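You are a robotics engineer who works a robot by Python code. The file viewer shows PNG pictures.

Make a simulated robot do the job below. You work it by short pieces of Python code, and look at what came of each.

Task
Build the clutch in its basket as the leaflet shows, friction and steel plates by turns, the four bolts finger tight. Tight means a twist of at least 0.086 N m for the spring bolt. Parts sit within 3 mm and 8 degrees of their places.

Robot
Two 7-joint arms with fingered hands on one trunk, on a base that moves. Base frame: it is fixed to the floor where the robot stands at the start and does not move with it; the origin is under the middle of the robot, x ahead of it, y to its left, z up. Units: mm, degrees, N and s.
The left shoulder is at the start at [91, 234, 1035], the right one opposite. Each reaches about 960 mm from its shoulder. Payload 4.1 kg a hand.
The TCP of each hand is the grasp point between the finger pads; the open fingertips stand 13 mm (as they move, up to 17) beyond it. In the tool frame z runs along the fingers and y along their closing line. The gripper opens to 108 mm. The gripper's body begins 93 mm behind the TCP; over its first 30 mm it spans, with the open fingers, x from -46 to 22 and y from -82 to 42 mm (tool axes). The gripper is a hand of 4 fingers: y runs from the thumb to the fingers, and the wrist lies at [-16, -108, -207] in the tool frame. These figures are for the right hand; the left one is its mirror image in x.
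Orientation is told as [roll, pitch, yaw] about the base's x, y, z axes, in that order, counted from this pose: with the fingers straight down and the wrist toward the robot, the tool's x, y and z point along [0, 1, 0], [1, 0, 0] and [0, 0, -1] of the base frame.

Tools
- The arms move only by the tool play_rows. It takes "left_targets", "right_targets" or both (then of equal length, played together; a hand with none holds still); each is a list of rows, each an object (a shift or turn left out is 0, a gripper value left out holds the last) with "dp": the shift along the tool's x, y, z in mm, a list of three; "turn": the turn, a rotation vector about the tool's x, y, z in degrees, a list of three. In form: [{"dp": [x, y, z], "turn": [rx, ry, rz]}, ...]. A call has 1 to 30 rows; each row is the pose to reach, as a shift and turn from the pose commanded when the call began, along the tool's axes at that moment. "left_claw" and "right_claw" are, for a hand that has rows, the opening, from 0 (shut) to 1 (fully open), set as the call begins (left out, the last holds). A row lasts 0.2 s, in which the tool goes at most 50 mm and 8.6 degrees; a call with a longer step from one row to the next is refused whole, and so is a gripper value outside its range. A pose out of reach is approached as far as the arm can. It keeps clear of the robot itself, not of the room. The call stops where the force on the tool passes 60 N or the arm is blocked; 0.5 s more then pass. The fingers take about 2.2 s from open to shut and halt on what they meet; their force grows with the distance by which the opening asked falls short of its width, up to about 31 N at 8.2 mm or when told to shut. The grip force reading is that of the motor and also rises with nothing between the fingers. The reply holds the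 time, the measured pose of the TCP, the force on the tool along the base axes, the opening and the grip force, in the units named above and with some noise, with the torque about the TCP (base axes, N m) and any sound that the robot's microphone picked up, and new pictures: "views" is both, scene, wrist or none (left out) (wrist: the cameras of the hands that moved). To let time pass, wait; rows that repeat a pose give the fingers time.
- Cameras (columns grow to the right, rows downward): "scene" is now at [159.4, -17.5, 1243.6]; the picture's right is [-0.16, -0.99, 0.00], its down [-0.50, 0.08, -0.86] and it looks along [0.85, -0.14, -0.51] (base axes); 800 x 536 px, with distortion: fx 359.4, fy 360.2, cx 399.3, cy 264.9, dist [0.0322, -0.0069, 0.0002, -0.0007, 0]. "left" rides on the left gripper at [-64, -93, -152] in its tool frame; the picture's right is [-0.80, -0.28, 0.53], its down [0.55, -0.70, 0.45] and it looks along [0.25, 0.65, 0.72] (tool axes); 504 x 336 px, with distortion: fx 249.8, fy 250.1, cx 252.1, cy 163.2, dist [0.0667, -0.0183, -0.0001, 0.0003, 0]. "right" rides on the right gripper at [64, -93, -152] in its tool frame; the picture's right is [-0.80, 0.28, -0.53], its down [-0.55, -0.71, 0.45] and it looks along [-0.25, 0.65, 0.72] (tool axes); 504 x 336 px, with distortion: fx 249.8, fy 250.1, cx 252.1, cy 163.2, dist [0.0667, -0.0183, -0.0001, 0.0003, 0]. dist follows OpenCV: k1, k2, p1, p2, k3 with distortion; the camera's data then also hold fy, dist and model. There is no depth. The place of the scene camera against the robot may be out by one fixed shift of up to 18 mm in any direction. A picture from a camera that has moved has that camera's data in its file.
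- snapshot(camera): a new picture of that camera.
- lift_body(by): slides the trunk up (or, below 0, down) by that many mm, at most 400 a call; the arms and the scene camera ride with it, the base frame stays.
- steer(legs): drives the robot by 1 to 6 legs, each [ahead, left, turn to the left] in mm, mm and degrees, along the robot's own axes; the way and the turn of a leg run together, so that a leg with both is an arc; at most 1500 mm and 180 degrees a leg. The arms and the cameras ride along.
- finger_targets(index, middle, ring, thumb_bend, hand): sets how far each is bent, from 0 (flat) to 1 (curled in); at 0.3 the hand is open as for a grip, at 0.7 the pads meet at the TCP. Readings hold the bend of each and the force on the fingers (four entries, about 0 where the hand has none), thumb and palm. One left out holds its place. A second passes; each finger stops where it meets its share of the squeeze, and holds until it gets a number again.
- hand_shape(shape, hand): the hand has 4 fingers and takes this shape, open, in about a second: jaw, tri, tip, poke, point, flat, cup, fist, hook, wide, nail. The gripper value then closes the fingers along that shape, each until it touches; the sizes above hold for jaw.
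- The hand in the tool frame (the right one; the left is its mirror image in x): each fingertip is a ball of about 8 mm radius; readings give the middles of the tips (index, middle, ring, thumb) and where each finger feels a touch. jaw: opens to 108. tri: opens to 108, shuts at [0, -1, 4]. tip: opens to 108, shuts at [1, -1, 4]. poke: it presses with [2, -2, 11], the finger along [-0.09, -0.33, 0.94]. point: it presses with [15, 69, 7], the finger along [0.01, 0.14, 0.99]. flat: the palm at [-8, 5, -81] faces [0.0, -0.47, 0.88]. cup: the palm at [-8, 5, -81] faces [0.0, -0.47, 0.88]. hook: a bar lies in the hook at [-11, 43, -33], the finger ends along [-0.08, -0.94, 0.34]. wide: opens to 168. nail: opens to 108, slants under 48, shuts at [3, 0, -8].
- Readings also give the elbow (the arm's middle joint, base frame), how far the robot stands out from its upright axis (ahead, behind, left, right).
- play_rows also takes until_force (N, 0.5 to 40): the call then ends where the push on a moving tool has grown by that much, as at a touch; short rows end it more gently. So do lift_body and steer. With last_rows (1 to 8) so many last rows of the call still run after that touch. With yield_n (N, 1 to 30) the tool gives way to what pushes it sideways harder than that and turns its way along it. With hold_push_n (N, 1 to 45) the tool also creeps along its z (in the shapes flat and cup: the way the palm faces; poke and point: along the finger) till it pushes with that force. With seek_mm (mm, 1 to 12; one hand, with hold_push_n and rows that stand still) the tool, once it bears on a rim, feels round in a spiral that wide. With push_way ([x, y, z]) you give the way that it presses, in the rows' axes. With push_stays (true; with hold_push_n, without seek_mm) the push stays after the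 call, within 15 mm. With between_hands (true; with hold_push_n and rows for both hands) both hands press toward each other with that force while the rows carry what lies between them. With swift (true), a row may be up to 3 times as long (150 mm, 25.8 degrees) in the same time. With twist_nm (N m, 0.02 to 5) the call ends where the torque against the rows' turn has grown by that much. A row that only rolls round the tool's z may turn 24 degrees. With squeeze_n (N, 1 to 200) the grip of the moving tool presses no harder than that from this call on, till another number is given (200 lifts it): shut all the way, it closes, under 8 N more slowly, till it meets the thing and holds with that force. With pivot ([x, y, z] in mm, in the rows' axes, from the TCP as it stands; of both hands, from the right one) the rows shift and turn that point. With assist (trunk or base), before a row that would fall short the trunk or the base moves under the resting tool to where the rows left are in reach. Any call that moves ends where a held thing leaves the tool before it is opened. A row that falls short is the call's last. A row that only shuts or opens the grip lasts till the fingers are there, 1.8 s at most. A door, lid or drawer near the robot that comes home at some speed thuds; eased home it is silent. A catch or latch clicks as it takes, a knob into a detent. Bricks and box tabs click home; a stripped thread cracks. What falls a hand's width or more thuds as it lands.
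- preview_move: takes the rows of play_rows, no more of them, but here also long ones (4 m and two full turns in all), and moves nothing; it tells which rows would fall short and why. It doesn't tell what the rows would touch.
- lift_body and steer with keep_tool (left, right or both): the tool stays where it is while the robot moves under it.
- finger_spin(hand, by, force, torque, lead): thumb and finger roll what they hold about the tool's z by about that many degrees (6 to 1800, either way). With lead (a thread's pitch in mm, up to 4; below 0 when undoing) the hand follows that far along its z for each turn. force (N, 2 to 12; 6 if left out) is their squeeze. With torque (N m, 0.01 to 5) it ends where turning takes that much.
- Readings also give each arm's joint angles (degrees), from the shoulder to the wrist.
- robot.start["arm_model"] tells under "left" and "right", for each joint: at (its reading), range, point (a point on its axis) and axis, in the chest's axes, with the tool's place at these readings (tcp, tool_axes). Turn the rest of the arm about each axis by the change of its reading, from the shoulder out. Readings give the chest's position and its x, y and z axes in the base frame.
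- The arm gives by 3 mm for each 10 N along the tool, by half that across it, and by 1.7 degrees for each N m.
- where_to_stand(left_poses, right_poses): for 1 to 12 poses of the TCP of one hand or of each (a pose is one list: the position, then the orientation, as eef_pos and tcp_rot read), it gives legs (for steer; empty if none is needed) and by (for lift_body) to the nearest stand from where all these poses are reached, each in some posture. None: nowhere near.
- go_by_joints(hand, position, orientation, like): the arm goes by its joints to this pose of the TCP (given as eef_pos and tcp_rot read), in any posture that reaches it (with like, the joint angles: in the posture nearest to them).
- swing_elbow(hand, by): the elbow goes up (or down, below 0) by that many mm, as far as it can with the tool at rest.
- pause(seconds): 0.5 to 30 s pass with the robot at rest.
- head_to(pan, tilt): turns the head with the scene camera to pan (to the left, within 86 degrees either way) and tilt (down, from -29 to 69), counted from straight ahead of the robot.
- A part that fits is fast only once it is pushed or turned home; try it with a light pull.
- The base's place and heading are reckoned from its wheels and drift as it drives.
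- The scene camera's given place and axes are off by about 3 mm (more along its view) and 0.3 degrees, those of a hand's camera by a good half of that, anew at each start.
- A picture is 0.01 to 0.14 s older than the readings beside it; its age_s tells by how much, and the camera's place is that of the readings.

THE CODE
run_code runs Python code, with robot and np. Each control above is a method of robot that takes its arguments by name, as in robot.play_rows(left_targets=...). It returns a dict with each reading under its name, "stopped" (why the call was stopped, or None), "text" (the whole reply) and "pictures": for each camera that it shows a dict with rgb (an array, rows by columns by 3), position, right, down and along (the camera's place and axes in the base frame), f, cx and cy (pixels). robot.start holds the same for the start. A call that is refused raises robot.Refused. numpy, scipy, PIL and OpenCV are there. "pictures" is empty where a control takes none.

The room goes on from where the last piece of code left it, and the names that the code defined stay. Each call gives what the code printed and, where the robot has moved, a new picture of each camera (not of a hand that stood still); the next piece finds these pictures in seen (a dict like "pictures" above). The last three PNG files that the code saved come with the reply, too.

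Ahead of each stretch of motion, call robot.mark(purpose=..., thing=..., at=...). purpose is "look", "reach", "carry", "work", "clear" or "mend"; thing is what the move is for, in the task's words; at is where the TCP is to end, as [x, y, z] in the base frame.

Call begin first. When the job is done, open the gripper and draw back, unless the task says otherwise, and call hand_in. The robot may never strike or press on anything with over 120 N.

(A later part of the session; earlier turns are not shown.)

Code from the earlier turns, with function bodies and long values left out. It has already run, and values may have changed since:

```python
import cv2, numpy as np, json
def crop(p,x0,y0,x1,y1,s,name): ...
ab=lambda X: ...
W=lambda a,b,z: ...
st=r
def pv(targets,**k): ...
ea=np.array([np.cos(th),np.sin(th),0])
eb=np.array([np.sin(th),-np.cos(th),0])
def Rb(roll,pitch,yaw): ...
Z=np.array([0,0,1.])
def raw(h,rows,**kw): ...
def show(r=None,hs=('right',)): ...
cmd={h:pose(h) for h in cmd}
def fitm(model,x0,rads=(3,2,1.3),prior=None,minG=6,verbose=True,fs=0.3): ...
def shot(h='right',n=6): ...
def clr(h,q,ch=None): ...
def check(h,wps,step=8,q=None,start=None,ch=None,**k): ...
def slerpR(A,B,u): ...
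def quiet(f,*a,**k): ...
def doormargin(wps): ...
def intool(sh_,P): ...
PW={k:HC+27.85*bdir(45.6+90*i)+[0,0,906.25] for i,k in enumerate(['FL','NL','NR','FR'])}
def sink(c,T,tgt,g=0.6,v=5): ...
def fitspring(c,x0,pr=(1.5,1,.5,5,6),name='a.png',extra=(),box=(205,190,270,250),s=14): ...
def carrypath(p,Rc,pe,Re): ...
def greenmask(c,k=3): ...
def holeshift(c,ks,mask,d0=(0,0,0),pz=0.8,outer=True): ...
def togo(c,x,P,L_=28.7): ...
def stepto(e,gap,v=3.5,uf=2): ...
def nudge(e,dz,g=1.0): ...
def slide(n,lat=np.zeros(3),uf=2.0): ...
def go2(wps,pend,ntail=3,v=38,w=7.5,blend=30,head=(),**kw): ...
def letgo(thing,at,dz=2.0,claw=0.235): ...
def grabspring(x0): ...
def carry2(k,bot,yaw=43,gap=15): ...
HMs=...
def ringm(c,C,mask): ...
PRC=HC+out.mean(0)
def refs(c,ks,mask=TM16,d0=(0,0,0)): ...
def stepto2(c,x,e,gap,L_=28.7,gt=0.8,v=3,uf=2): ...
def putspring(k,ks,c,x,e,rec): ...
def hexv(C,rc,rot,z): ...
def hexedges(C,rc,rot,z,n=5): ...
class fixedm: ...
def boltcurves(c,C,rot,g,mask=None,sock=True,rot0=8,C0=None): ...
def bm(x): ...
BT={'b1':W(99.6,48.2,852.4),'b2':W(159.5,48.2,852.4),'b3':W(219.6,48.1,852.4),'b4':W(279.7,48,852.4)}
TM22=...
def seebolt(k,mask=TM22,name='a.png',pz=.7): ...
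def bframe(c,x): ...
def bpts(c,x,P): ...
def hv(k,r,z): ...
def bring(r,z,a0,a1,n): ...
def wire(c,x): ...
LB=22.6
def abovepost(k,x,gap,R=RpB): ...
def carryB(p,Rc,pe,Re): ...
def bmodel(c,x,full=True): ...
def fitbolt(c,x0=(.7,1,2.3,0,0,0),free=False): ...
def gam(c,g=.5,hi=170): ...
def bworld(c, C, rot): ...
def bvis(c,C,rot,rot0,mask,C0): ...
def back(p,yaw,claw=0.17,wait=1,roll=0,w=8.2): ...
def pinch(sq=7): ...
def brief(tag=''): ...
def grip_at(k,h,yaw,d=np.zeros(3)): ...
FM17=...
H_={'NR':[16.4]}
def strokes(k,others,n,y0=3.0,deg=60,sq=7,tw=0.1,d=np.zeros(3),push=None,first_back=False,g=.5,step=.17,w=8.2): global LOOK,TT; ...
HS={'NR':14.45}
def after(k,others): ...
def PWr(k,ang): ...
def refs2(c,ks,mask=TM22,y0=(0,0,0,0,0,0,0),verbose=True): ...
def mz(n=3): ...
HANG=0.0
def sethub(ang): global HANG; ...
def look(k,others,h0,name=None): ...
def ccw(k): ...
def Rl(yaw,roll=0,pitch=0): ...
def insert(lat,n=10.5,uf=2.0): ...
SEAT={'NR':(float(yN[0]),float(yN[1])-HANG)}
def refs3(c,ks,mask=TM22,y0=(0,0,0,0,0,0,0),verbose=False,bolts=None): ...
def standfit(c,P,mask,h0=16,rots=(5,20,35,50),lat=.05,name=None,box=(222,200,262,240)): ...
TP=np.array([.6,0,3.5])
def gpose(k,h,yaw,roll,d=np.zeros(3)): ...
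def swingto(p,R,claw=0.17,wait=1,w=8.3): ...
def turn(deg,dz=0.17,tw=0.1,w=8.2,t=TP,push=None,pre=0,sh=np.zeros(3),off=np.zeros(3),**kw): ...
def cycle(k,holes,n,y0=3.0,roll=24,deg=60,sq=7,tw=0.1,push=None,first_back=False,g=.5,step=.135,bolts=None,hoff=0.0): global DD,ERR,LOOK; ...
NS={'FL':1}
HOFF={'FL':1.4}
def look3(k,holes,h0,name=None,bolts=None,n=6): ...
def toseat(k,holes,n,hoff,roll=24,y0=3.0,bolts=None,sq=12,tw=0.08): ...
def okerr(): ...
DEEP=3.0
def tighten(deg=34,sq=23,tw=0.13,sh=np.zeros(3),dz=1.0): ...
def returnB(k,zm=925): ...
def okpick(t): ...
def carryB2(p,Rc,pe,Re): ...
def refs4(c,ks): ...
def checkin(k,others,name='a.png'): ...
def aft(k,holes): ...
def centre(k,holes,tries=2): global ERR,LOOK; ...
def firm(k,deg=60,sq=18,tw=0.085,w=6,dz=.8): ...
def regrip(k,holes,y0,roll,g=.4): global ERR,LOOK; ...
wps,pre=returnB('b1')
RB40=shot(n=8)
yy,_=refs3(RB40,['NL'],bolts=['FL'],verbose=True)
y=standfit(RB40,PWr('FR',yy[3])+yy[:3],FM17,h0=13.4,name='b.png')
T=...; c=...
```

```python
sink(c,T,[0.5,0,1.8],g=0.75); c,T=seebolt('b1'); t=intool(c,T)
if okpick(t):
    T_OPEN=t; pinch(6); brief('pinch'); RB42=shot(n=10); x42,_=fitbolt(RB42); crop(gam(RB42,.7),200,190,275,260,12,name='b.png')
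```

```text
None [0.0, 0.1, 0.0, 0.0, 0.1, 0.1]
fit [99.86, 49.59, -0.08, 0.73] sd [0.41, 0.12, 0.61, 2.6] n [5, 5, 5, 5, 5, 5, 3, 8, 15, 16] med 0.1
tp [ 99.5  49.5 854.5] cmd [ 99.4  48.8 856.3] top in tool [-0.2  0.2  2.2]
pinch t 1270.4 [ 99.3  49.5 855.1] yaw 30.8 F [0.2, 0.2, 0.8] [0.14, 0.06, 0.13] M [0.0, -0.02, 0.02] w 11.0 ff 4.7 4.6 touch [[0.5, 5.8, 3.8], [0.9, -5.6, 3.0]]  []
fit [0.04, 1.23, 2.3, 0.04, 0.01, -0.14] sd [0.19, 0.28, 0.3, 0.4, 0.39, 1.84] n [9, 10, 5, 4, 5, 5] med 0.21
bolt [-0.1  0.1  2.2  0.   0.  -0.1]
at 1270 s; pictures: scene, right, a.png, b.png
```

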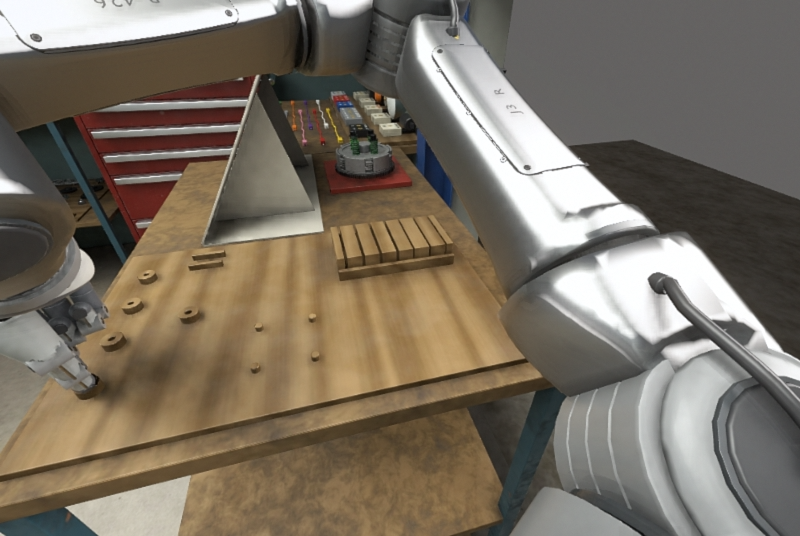

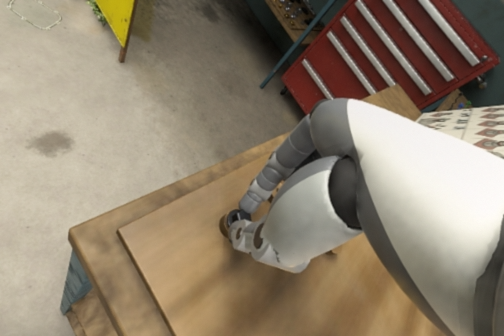

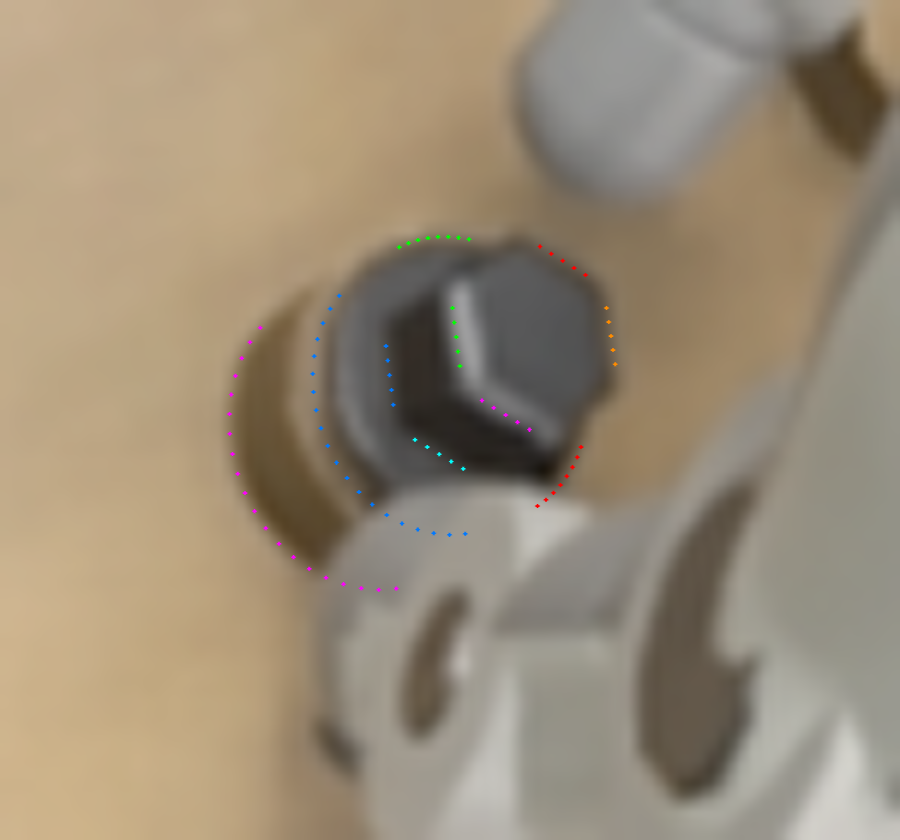

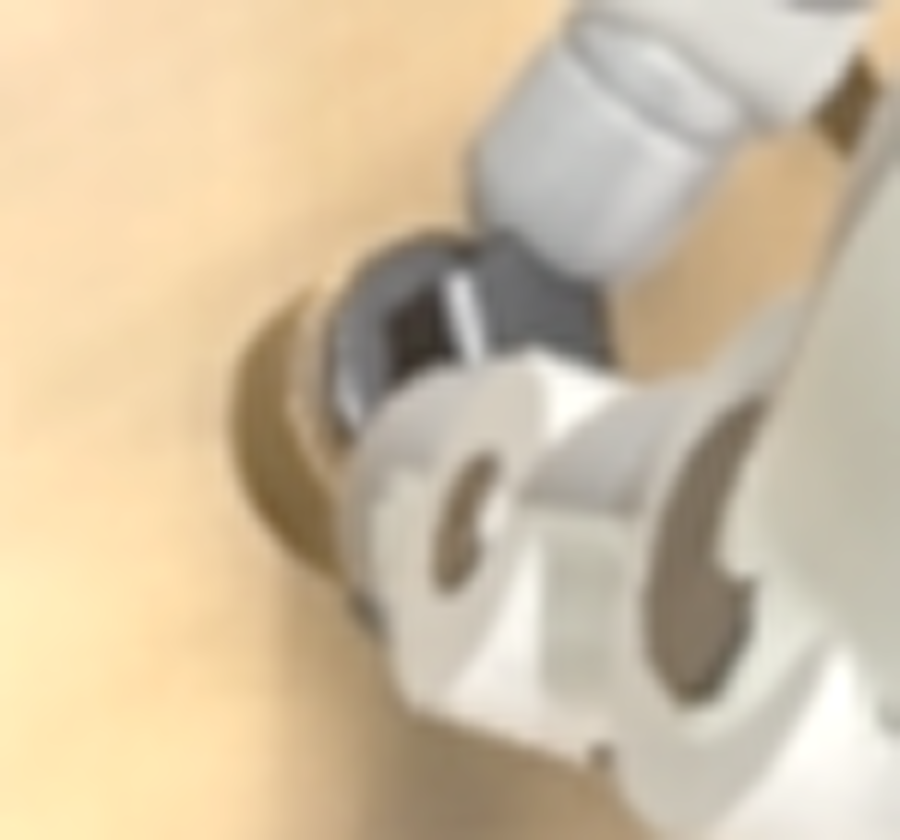

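```python
xb=np.array([0,0,2.3,0,0,0]); RpB=Rb(0,0,3)
pe=abovepost('NL',xb,14,RpB)+0.0*eb-0.3*ea+[0,0,1.0]
def carryB2(p,Rc,pe,Re):
    a_,b_,z_=ab(p); _,be,ze=ab(pe)
    return [(W(min(a_+75,255),b_+0.5*(385-b_),925),slerpR(Rc,Re,.3)),(W(305,385,945),slerpR(Rc,Re,.55)),(W(470,be*0.5+200,ze+10),slerpR(Rc,Re,.87)),(pe-10*ea+[0,0,13],Re),(pe,Re)]
p,Rc=cmd['right']; head=[(p+[0,0,z],Rc) for z in (1.5,4.5,9,16,26)]
wps=[(p+[0,0,46]+6*eb,Rc)]+carryB2(p,Rc,pe+[0,0,6],RpB); m_=doormargin(wps)
if m_['leaf']>=20 and m_['door']>=25:
    robot.mark(purpose='carry',thing='spring bolt',at=[float(v) for v in pe-[0,0,20]])
    go2(wps,pe,ntail=2,head=head,v=44); show()
    RB43=shot(n=12); yy,m=refs3(RB43,['NL'],verbose=True); xb,_=fitbolt(RB43); fitbolt(RB43,free=True)
    overlay(gam(RB43,.8),wire(RB43,xb)[4:]+[q[1] for q in m(yy)],box=(150,140,330,315),s=5,name='a.png')
    crop(gam(RB43,.7),195,195,260,260,15,name='b.png')
```

```text
worst {'leaf': 47, 'rack': 108, 'door': 44, 'post': 138, 'bench': 74} err 0.0 dq 3.7 end q [  97.8   71.9  -78.2   48.   -95.    73.6 -157.4] el [ 205.7  571.4 1068.6]
t 1276.6 stopped None base [296.1, -261.2, 52.0] chest z 917.4
  right [1167.8, 22.6, 946.1] [0.3, -0.1, 27.0] ab [587.1 381.  946.1] F [0.4, -0.7, -0.5] Fm None M [-0.02, 0.04, -0.02] w 11.0 6.3 ff [4.7, 0.0, 0.0, 0.0, 4.6, 0.1]
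    tips [[1.6, 10.4, 4.5], [-9.6, -2.7, -63.4], [-27.3, -3.1, -71.0], [0.7, -12.5, 2.7]] touch [[0.3, 6.2, 4.4], None, None, [0.6, -5.6, 2.6]] q [97.7, 72.6, -78.6, 49.6, -95.0, 73.1, -156.4] el [ 205.1  578.2 1067.1]
  ["right joints allow a turn about the tool's z of: [70.0, -10.0]"]
fit [-0.04, 0.95, 0.21, 0.09, 0.16, -0.13, 0.06] sd [0.37, 0.17, 0.53, 0.44, 0.27, 0.2, 0.28] n [24, 24, 26, 0, 0, 0, 0, 0, 0, 0, 0, 0, 0, 0, 4, 5, 0, 0, 0, 2, 0, 8, 0, 0, 0, 0, 0, 0, 0, 0, 0] med 0.12
fit [0.41, 1.45, 2.29, 0.04, 0.04, -0.37] sd [0.19, 0.31, 0.3, 0.4, 0.4, 1.9] n [10, 9, 5, 5, 5, 5] med 0.28
bolt [ 0.3  0.3  2.2  0.   0.  -0.4]
fit [0.21, 1.7, 2.29, 3.69, 2.36, -4.18] sd [0.31, 0.45, 0.3, 3.53, 2.46, 3.77] n [10, 9, 5, 4, 5, 5] med 0.15
bolt [ 0.1  0.5  2.2  3.7  2.4 -4.2]
at 1277 s; pictures: scene, right, a.png, b.png
```

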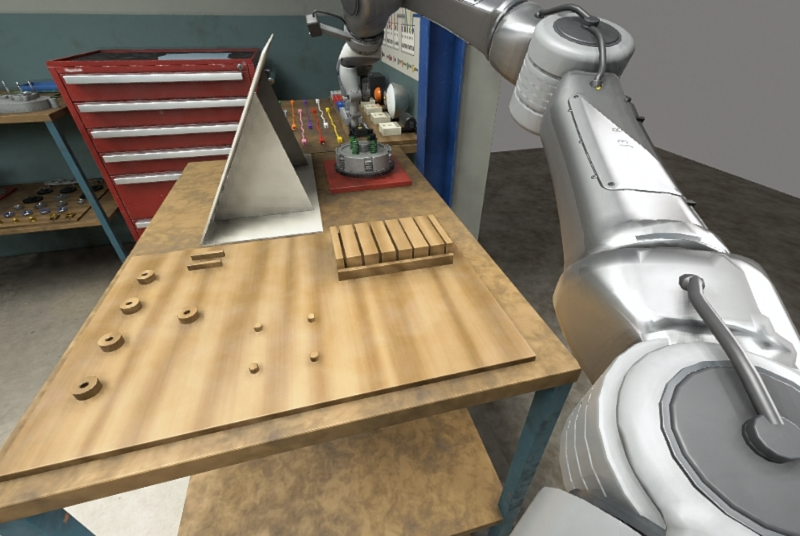

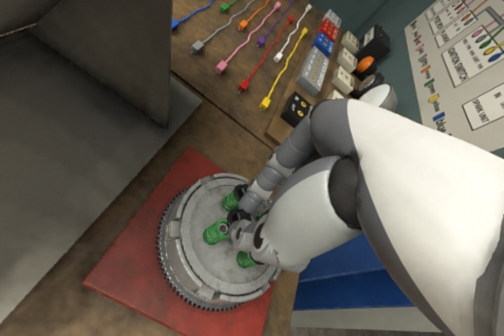

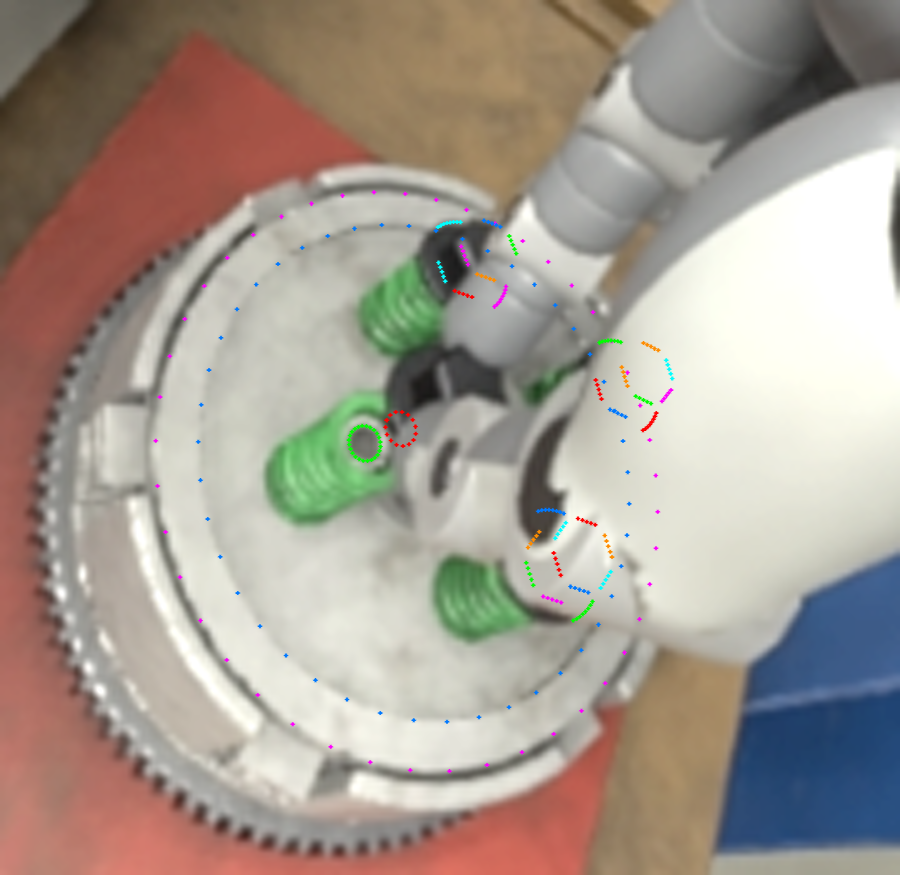

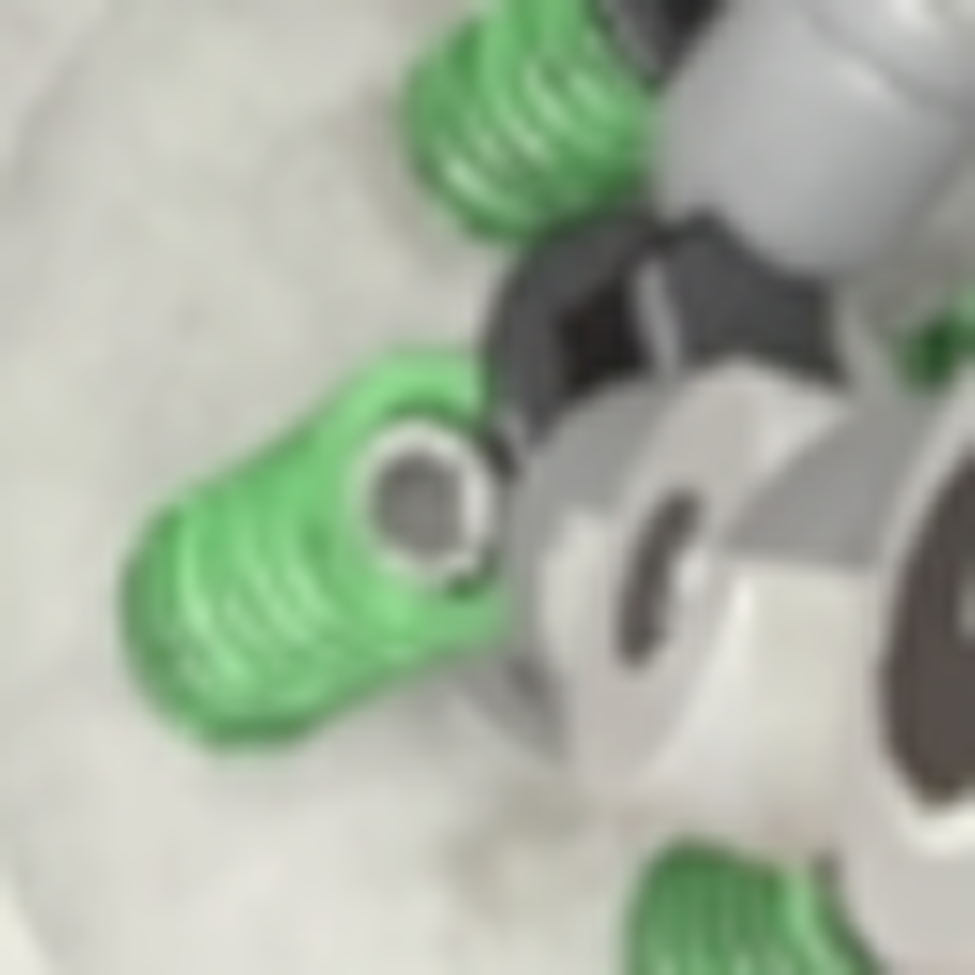

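```python
yy,_=refs3(RB43,['NL'],bolts=[],verbose=True); sethub(yy[3]); dd=yy[:3]
def rimfit(c):
    gm=greenmask(c)|HMs|TM22
    for b in PW:
        u,v=proj(c,PW[b]+[0,0,8])[0]; yy_,xx_=np.ogrid[:336,:504]; gm=gm|((xx_-u)**2+(yy_-v)**2<17**2)
    return fitm(lambda y:[(c,q[1],q[2],q[3]) for q in ringm(c,PRC+y,gm)],[0,0,0],rads=(3,2,1.3,1.0),minG=2.5,prior=[4,4,1.0])
ROFF=dd-rimfit(RB43); print(ROFF)
e=togo(RB43,xb,PW['NL']+dd,LB)
stepto(e*[.7,.7,1],2.6); RB44=shot(n=12); xb,_=fitbolt(RB44); dd=rimfit(RB44)+ROFF; e=togo(RB44,xb,PW['NL']+dd,LB)
overlay(gam(RB44,.8),wire(RB44,xb)[4:]+[circ(PW['NL']+dd,3.0,24)],box=(195,195,260,260),s=15,name='a.png');
```

```text
fit [-0.04, 1.15, 0.37, 0.52, 0.04, -0.0, 0.05] sd [0.39, 0.47, 0.59, 1.07, 0.39, 0.37, 0.28] n [24, 24, 26] med 0.11
fit [-0.05, 1.2, 0.57] sd [0.18, 0.09, 0.44] n [49, 53] med 0.1
[ 0.  -0.  -0.2]
to go a,b,z [  1.7  -0.1 -14.4]
None [0.4, -0.1, -0.8]
fit [0.18, 1.19, 2.29, 0.04, 0.03, -0.19] sd [0.19, 0.31, 0.3, 0.4, 0.4, 1.87] n [10, 9, 5, 4, 5, 5] med 0.25
bolt [ 0.1  0.   2.2  0.   0.  -0.2]
fit [1.3, 0.34, 0.26] sd [0.17, 0.09, 0.4] n [48, 53] med 0.1
to go a,b,z [ 0.5 -0.2 -2.6]
at 1278 s; pictures: scene, right, a.png
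```

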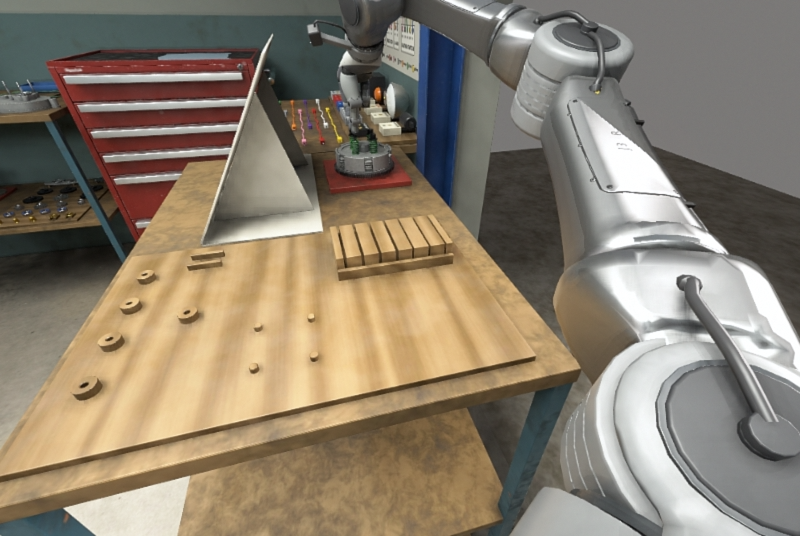

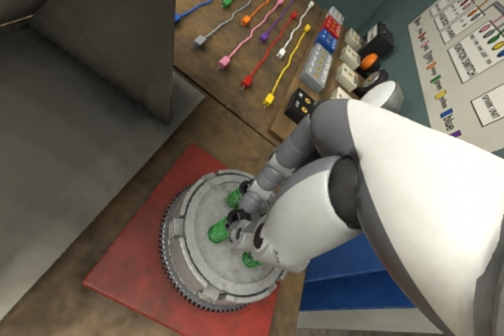

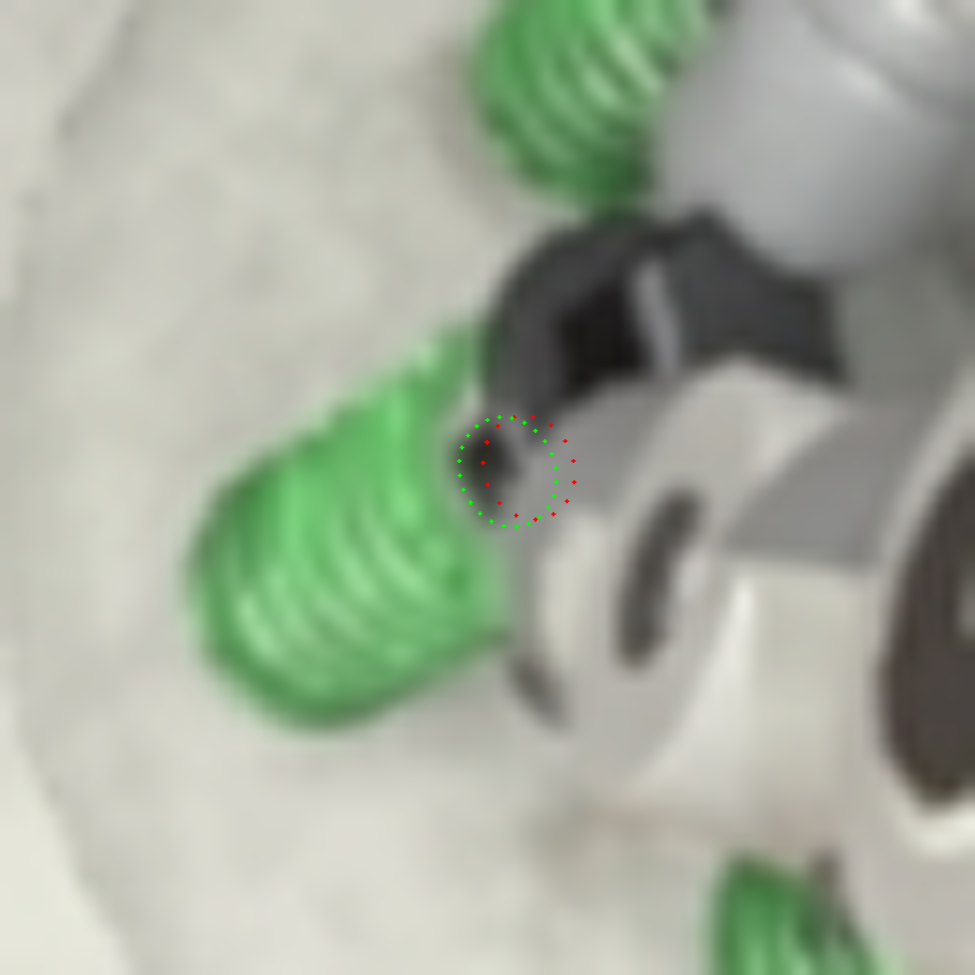

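```python
insert(0.55*ea+0.05*eb)
RB45=shot(n=12); xb,_=fitbolt(RB45); dd=rimfit(RB45)+ROFF; e=togo(RB45,xb,PW['NL']+dd,LB)
overlay(gam(RB45,.8),wire(RB45,xb)[4:]+[circ(PW['NL']+dd,3.0,24)],box=(195,195,260,260),s=15,name='a.png');
```

```text
insert t 1280.6 [589.8 380.8 924.4] yaw 3.0 F [0.2, -0.6, 0.5] None M [0.05, 0.0, -0.02] w 10.2 ff 5.0 5.0 touch [[0.6, 5.9, 4.1], [1.4, -5.9, 3.1]] stopped in row 10 (right hand): the force on the tool changed by as much as was asked; the commanded pose now lies on the row's line, as far along as the tool got []
fit [-0.03, 1.46, 2.29, 0.02, -0.0, -0.19] sd [0.18, 0.28, 0.3, 0.4, 0.39, 1.83] n [9, 5, 5, 5, 5, 5] med 0.15
bolt [-0.1  0.3  2.2  0.  -0.  -0.2]
fit [0.84, 1.11, 0.22] sd [0.16, 0.09, 0.37] n [48, 53] med 0.1
to go a,b,z [-0.7 -1.   7. ]
at 1281 s; pictures: scene, right, a.png
```

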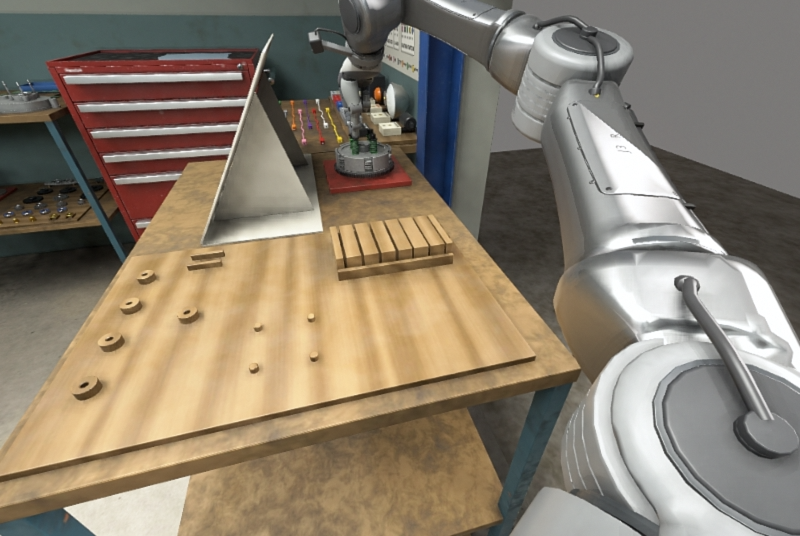

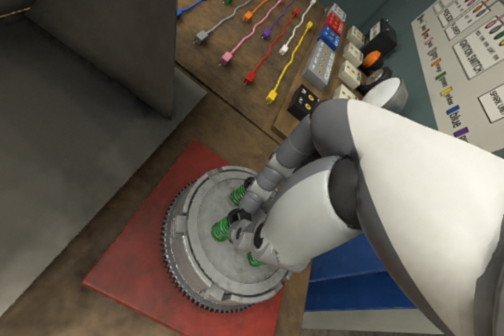

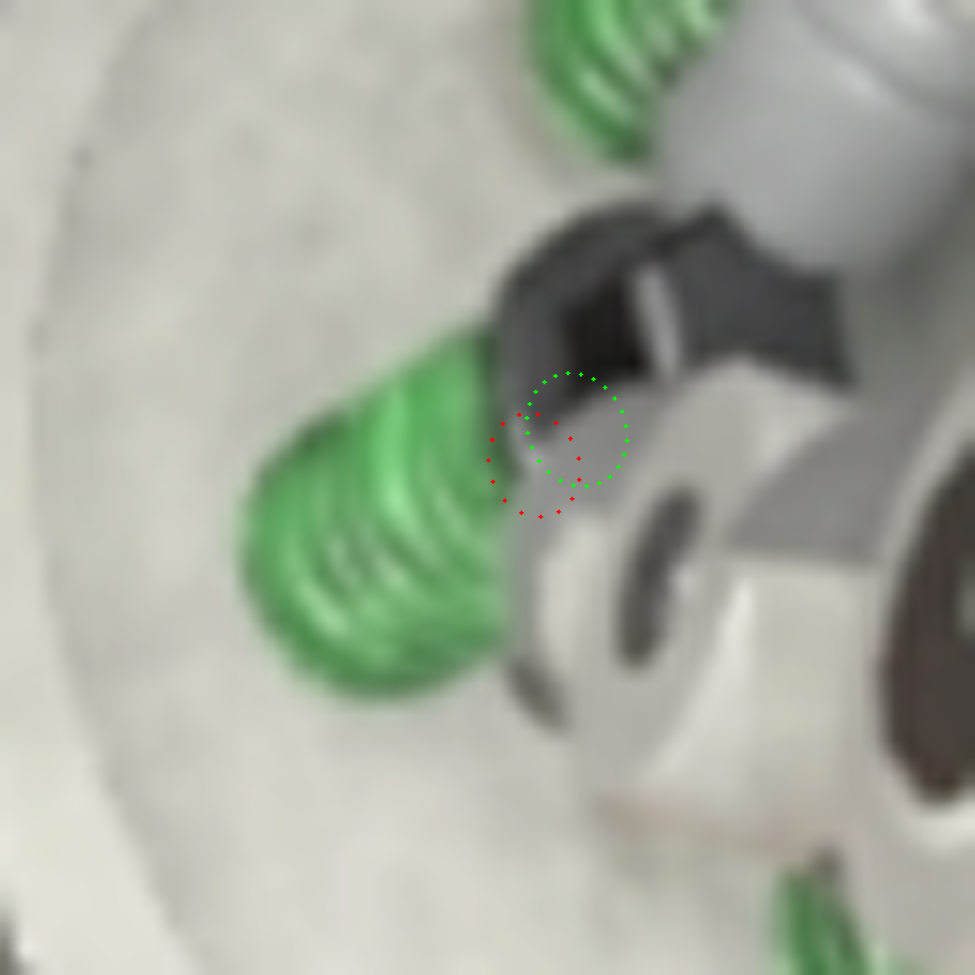

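```python
look3_old=look3
def look3(k,holes,h0,name=None,bolts=None,n=6):
    c=shot(n=n); d=quiet(rimfit,c)[0]+ROFF
    y,_=quiet(standfit,c,PW[k]+d,FM17,h0=h0,lat=.4); r0=y[1]
    m=lambda u:bvis(c,PWr(k,u[2])+d+[0,0,u[0]],u[1],r0,FM17,PW[k])
    u=fitm(m,[h0,r0,0],rads=(2.0,1.4,1.0),minG=3,prior=[2,30,2.5],verbose=False); sethub(u[2]); y=np.array([u[0],u[1],0,0])
    if name: overlay(gam(c,.6),[q[1] for q in m(u*[1,1,0])],box=(222,200,262,240),s=18,name=name)
    G=PW[k]+d+[0,0,h0+np.clip(.3*(y[0]-HOFF[k]-h0),-.4,.4)-DEEP]; err=G-(c['tp']+c['tR']@TP)
    print('   dd',np.round(d,1),'hub',round(HANG,1),'h',round(y[0],2),'rot',round(y[1]%60),'err a,b,z',np.round([err@ea,err@eb,err[2]],1)); return c,d,y,err
robot.mark(purpose='work',thing='spring bolt',at=[float(v) for v in gpose('NL',13.4,5,24)[0]])
HOFF['NL']=0; HS['NL']=18.1; H_['NL']=[]; NS['NL']=0; DD=np.array([.9,.2,0])
cmd['right']=(RB45['tp'].copy(),RB45['tR'].copy())
check('right',[gpose('NL',18,5,24),gpose('NL',18,-25,24),gpose('NL',14,-55,24)],step=0)
swingto(*gpose('NL',18.1,5,24,DD),w=6); brief('lean')
c,d,y,ERR=look3('NL',[],18.1,'a.png'); crop(gam(c,.8),150,140,330,315,5,name='b.png'); print(st['right_joint angles'])
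```

```text
worst {'leaf': 30, 'rack': 152, 'door': 97, 'post': 97, 'bench': 85} err 0.0 dq 3.5 end q [  98.7   73.5  -82.8   64.8 -113.8   83.8  -78.4] el [ 201.5  582.9 1068.6]
lean t 1283.3 [589.8 384.5 925.4] yaw 4.7 F [-0.1, 0.1, -0.3] None M [-0.02, -0.01, -0.03] w 19.1 ff 0.0 0.0 touch []  []
   dd [ 0.2 -0.5 -0.4] hub -2.6 h 18.49 rot 37 err a,b,z [-1.  -0.8 -0.7]
[83.0, 78.7, -67.8, 51.0, -74.7, 61.3, -159.1]
at 1283 s; pictures: scene, right, a.png, b.png
```

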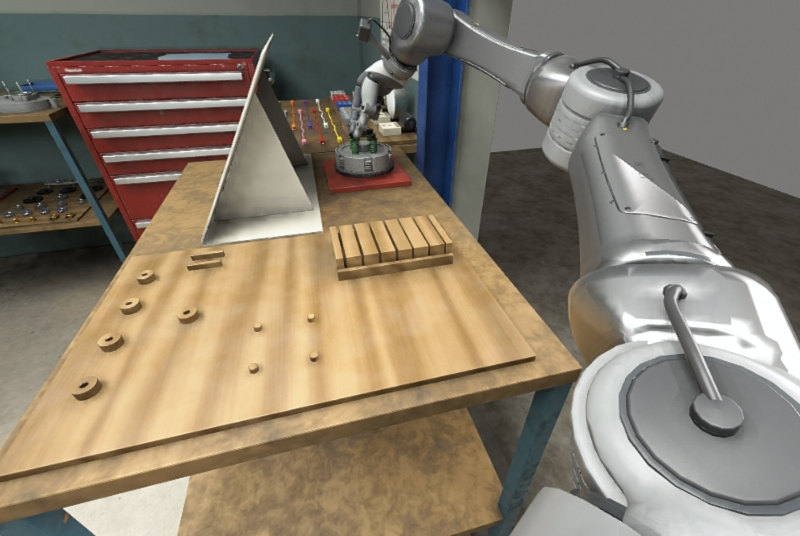

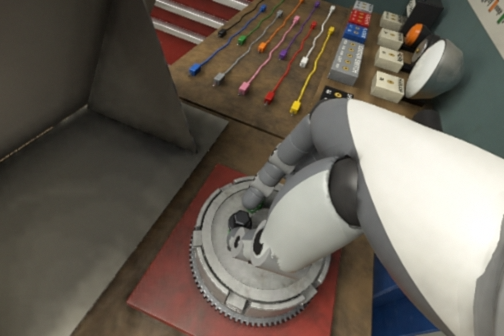

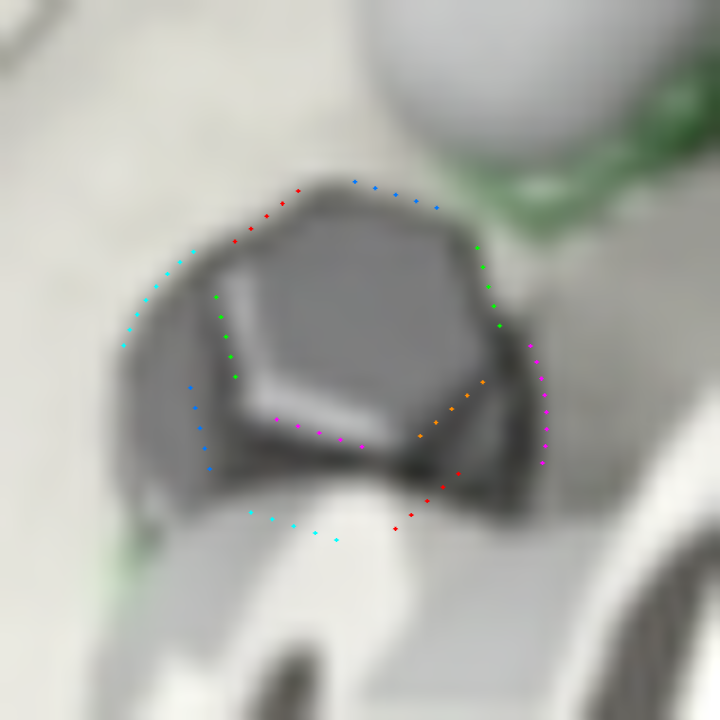

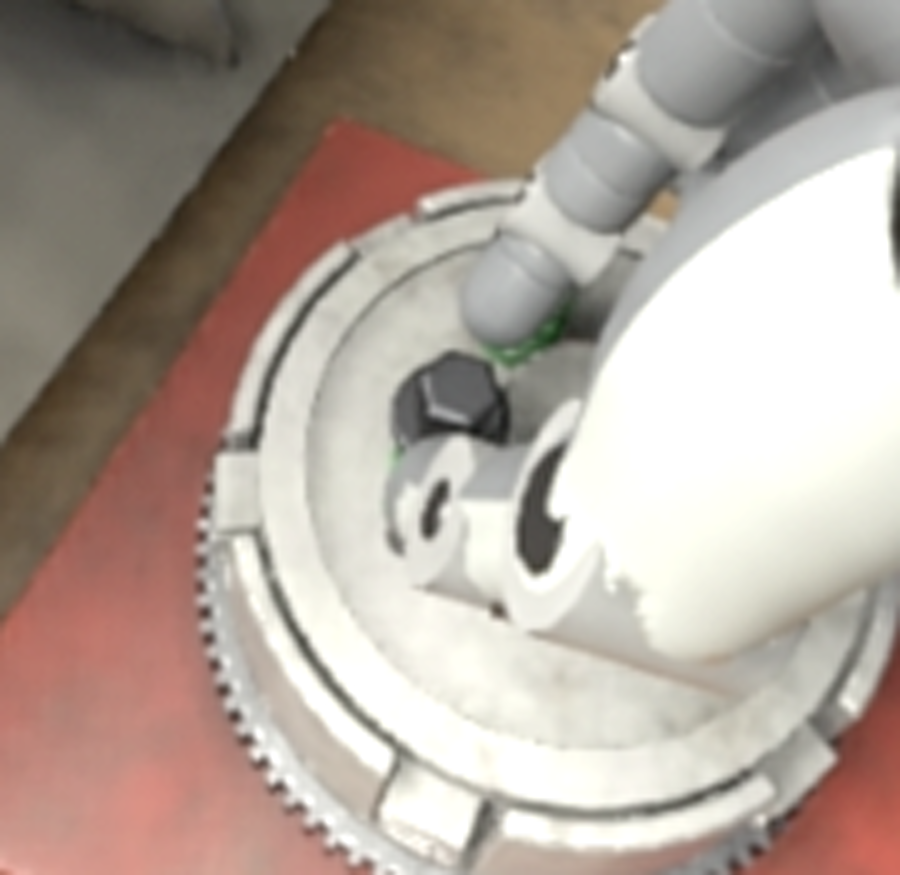

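```python
def ray(c,u,v):
    K=np.array([[c['f'],0,c['cx']],[0,c.get('fy',c['f']),c['cy']],[0,0,1]]); x,y=cv2.undistortPoints(np.array([[[u,v]]],float),K,np.array(c['dist']))[0,0]
    return x*np.array(c['right'])+y*np.array(c['down'])+np.array(c['along'])
def onx(c,u,v,x0):
    o=intool(c,c['position']); d=c['tR'].T@ray(c,u,v); s=(x0-o[0])/d[0]; return o+s*d
print(st['right_fingertips'])
pts=[(150+508/5,140+298/5),(150+553/5,140+232/5),(150+600/5,140+172/5),(150+700/5,140+50/5)]
for x0 in (1,3): print([np.round(onx(c,u,v,x0),1) for u,v in pts])
tip=np.array(st['right_fingertips'][0]); print(proj(c,c['tp']+c['tR']@tip),pts[0])
```

```text
[[-0.1, 16.9, 4.1], [-9.0, -4.2, -50.5], [-26.7, -7.1, -59.8], [0.7, -17.0, 2.8]]
[array([ 1. , 14. , -2.5]), array([  1. ,  23.2, -10.8]), array([  1. ,  30.4, -20.3]), array([  1. ,  43.7, -40.4])]
[array([ 3. , 10.7, -7.3]), array([  3. ,  19.6, -15.3]), array([  3. ,  26.6, -24.6]), array([  3. ,  39.4, -44. ])]
[[249.3 200.3]] (251.6, 199.6)
at 1283 s; pictures: none, as the robot has not moved
```

```python
_look3=look3
def look3(*a,**k):
    r=_look3(*a,**k); ff=st['right_finger forces']
    if max(ff)>.35: print('   OPEN FINGER TOUCH',ff,st['right_touch'])
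    return r
HS['NL']=18.2; DD=np.array([.3,-.3,0])
r_=cycle('NL',[],2,push=3,y0=3,roll=24,step=.16); print(r_,H_['NL'])
if r_=='ok':
    r_=cycle('NL',[],8,sq=8,tw=0.08,g=.4,y0=3,roll=24,step=.165); print(r_,H_['NL'])
aft('NL',[])
```

```text
turn 1 t 1287.2 [585.3 383.2 923. ] yaw -55.2 F [-0.3, 0.0, 2.3] None M [0.04, -0.02, 0.02] w 9.4 ff 6.7 6.8 touch [[0.8, 4.7, 4.2], [0.8, -6.7, 2.8]]  []
   dd [0.6 0.9 0. ] hub -2.5 h 18.23 rot 41 err a,b,z [ 0.4 -1.4  1. ]
turn 2 t 1294.4 [585.1 382.9 923.3] yaw -57.2 F [-0.6, -0.4, 3.3] None M [0.04, -0.01, 0.02] w 8.2 ff 6.7 7.3 touch [[1.6, 5.9, 4.8], [1.5, -6.3, 4.5]]  []
   dd [1.1 0.2 0.1] hub -2.5 h 17.88 rot 43 err a,b,z [-0.1 -0.7  0.4]
ok [18.23, 17.88]
turn 3 t 1300.9 [585.8 383.5 923.8] yaw -57.3 F [0.1, -0.6, -1.3] None M [-0.02, 0.03, 0.0] w 8.2 ff 7.7 7.6 touch [[0.2, 6.4, 4.1], [0.5, -7.0, 3.5]]  []
   dd [ 0.5  0.3 -0.1] hub -1.9 h 17.62 rot 42 err a,b,z [-0.1 -0.6  0. ]
turn 4 t 1307.8 [585.1 381.9 923.2] yaw -57.1 F [0.0, 1.2, 2.3] None M [-0.03, -0.01, 0.04] w 6.4 ff 8.0 8.2 touch [[-0.4, 5.6, 3.1], [0.7, -6.7, 4.2]]  []
   dd [ 1.  -0.3  0. ] hub -1.7 h 17.48 rot 44 err a,b,z [-0.2 -0.7 -0.4]
turn 5 t 1314.2 [585.  383.6 922.1] yaw -57.3 F [2.2, 0.5, 0.7] None M [-0.01, 0.01, 0.02] w 6.0 ff 9.0 7.5 touch [[0.4, 6.2, 3.9], [1.1, -6.0, 3.0]]  []
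   dd [-0.  -0.6 -0.6] hub -0.9 h 17.4 rot 43 err a,b,z [0.5 0.5 0.1]
turn 6 t 1321.0 [584.4 382.3 922.9] yaw -57.1 F [0.9, 1.2, 0.3] None M [-0.02, -0.03, -0.01] w 8.5 ff 7.3 6.8 touch [[0.6, 6.8, 4.3], [1.2, -5.3, 2.9]]  []
   dd [ 0.1  0.9 -0.4] hub -0.7 h 17.33 rot 42 err a,b,z [ 0.6  0.2 -0.7]
turn 7 t 1327.7 [586.6 382.3 924. ] yaw -57.3 F [-0.8, -2.6, -0.5] None M [-0.02, 0.01, 0.02] w 5.6 ff 7.8 7.6 touch [[1.0, 5.4, 4.1], [1.2, -7.1, 2.9]]  []
   dd [-0.4  0.1 -0.6] hub -1.5 h 16.92 rot 43 err a,b,z [-0.5 -1.7 -0.2]
   dd [ 1.1  0.2 -0.5] hub -1.4 h 17.11 rot 44 err a,b,z [0.9 0.2 0.9]
turn 8 t 1335.4 [584.6 381.7 921.6] yaw -57.0 F [-1.4, 1.5, 0.2] None M [-0.01, -0.02, 0.01] w 9.9 ff 6.1 7.0 touch [[1.4, 7.1, 4.2], [1.8, -4.8, 3.7]]  []
   dd [ 0.6 -0.2  0. ] hub -1.4 h 17.11 rot 45 err a,b,z [ 0.3  0.1 -0.2]
turn 9 t 1342.4 [586.  381.5 921.9] yaw -57.3 F [0.5, 0.9, -0.5] None M [-0.03, -0.02, 0.01] w 8.2 ff 7.7 7.9 touch [[-0.6, 5.9, 4.2], [0.6, -5.5, 2.9]]  []
   dd [ 0.6 -0.2  0.1] hub -2.0 h 16.8 rot 45 err a,b,z [ 0.3  0.2 -0.7]
turn 10 t 1348.9 [586.3 383.6 923.2] yaw -57.3 F [0.1, -1.6, 0.0] None M [-0.07, -0.02, 0.02] w 7.1 ff 8.3 7.1 touch [[0.2, 5.1, 3.6], [1.5, -6.6, 2.8]]  []
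   dd [ 0.  -0.5 -1. ] hub -1.0 h 16.24 rot 43 err a,b,z [-0.9 -0.3  0.8]
ok [18.23, 17.88, 17.62, 17.48, 17.4, 17.33, 16.92, 17.11, 16.8, 16.24]
   dd [ 0.  -0.5 -1. ] hub -1.0 h 16.23 rot 44 err a,b,z [-0.9 -0.3  0.7]
[85.4, 79.9, -73.2, 53.1, -73.7, 59.0, -155.8] [0.0, 0.0, 0.0, 0.0, 0.0, 0.1]
at 1352 s; pictures: scene, right, a.png
```

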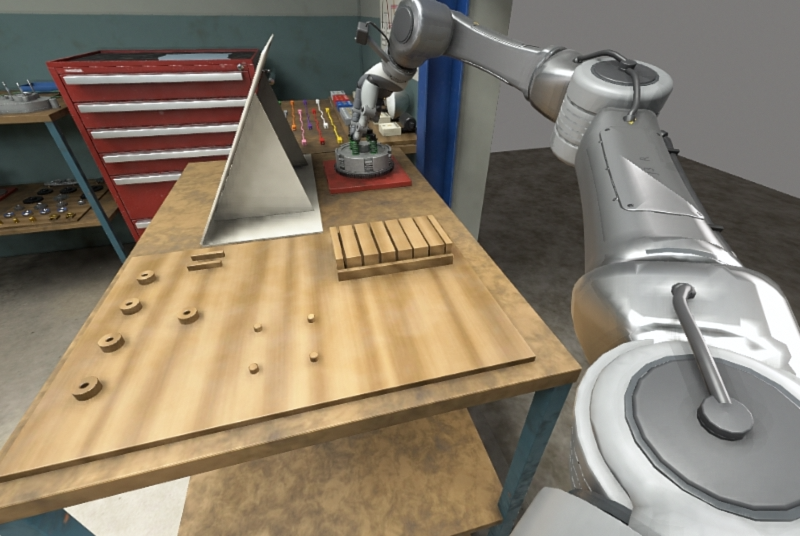

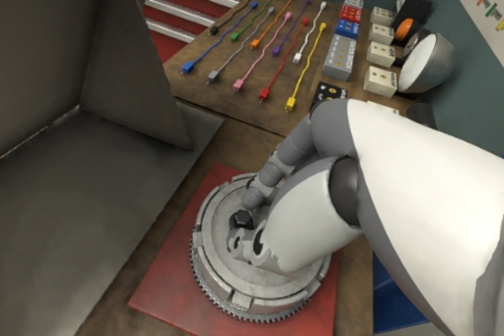

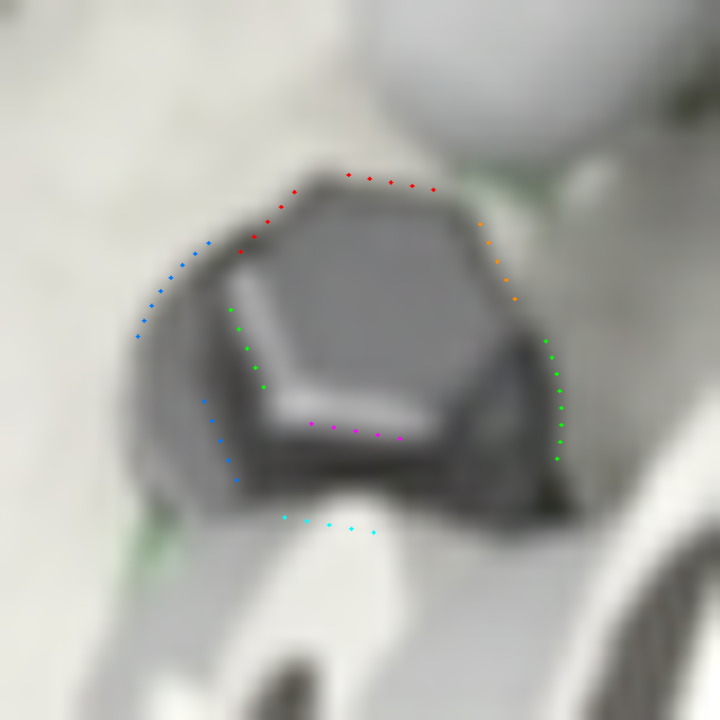

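```python
r_=cycle('NL',[],9,sq=8,tw=0.08,g=.4,y0=3,roll=24,step=.165); print(r_,H_['NL'][-9:]); aft('NL',[]); print(clr('right',np.array(st['right_joint angles']))[0])
```

```text
turn 11 t 1355.9 [585.1 383.8 922.7] yaw -57.2 F [0.2, -1.2, -0.3] None M [0.0, 0.04, -0.03] w 5.9 ff 7.4 6.7 touch [[0.1, 4.6, 3.3], [0.1, -6.8, 4.0]]  []
   dd [-0.5  0.1 -0.2] hub -0.8 h 16.6 rot 44 err a,b,z [-0.1 -0.   0.1]
turn 12 t 1362.9 [586.5 381.9 922.1] yaw -57.4 F [-1.5, 1.6, 1.0] None M [0.01, 0.0, 0.04] w 9.1 ff 5.6 7.7 touch [[1.6, 5.4, 4.2], [0.7, -6.4, 4.1]]  []
   dd [ 0.1 -0.2 -0.6] hub -2.5 h 16.35 rot 45 err a,b,z [ 0.8 -0.9  0.8]
turn 13 t 1369.5 [584.7 384.4 921.6] yaw -57.2 F [-0.8, 1.6, 0.1] None M [-0.01, -0.02, 0.02] w 7.9 ff 7.5 7.7 touch [[0.2, 6.9, 4.4], [0.8, -5.6, 3.9]]  []
   dd [ 1.1 -0.1 -0.7] hub -2.3 h 15.94 rot 43 err a,b,z [-0.1 -0.5 -0.2]
turn 14 t 1376.1 [585.8 382.2 920.4] yaw -57.1 F [-0.3, -0.3, 0.8] None M [0.01, 0.01, 0.04] w 8.9 ff 7.3 7.0 touch [[-0.1, 5.9, 4.1], [1.1, -6.2, 2.8]]  []
   dd [-0.2  0.7 -0.4] hub -2.8 h 16.07 rot 43 err a,b,z [-1.5  0.2  0.2]
turn 15 t 1382.6 [586.3 383.  921. ] yaw -57.4 F [0.0, 1.2, 0.7] None M [0.01, -0.01, 0.02] w 7.7 ff 7.0 7.4 touch [[0.5, 6.4, 4.0], [0.4, -6.8, 2.6]]  []
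   dd [ 0.6  0.  -0.1] hub -2.1 h 15.99 rot 42 err a,b,z [ 0.3  0.6 -0.7]
turn 16 t 1389.7 [587.4 382.  922.8] yaw -57.2 F [-0.5, -0.2, 0.0] None M [-0.03, -0.03, 0.02] w 7.7 ff 8.1 7.8 touch [[0.4, 5.8, 4.6], [1.1, -6.7, 3.1]]  []
   dd [0.6 0.9 0.1] hub -2.1 h 15.63 rot 42 err a,b,z [0.3 1.  0.6]
turn 17 t 1396.1 [587.8 382.7 921.8] yaw -57.3 F [0.8, 0.8, -0.3] None M [-0.02, 0.06, 0.04] w 11.6 ff 5.9 6.2 touch [[-0.1, 7.5, 2.8], [1.7, -5.7, 2.9]]  []
   dd [ 1.3  0.3 -0.5] hub -2.4 h 15.14 rot 43 err a,b,z [ 0.5 -0.2 -0.2]
turn 18 t 1402.7 [585.3 383.2 922.6] yaw -57.4 F [1.2, -0.4, 0.1] None M [-0.03, 0.0, -0.03] w 10.8 ff 7.4 6.1 touch [[1.0, 5.7, 4.0], [1.4, -6.1, 3.6]]  []
   dd [-0.2  0.4 -0. ] hub -2.3 h 15.45 rot 45 err a,b,z [ 0.6  0.1 -0.4]
turn 19 t 1409.4 [587.7 381.4 921.4] yaw -57.1 F [-2.0, -1.9, 1.2] None M [0.01, 0.02, 0.0] w 7.9 ff 7.3 8.0 touch [[0.2, 6.0, 4.3], [1.6, -5.5, 2.4]]  []
   dd [ 1.1  0.4 -0.6] hub -2.9 h 15.29 rot 44 err a,b,z [-0.2  0.9  0.9]
ok [16.6, 16.35, 15.94, 16.07, 15.99, 15.63, 15.14, 15.45, 15.29]
   dd [ 1.1  0.4 -0.6] hub -3.0 h 15.25 rot 43 err a,b,z [-0.2  0.9  0.9]
[88.0, 80.1, -78.4, 53.1, -70.9, 57.6, -156.0] [0.0, 0.0, 0.1, 0.0, 0.0, 0.0]
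{'leaf': 114, 'rack': 163, 'door': 107, 'post': 97, 'bench': 88}
at 1413 s; pictures: scene, a.png
```

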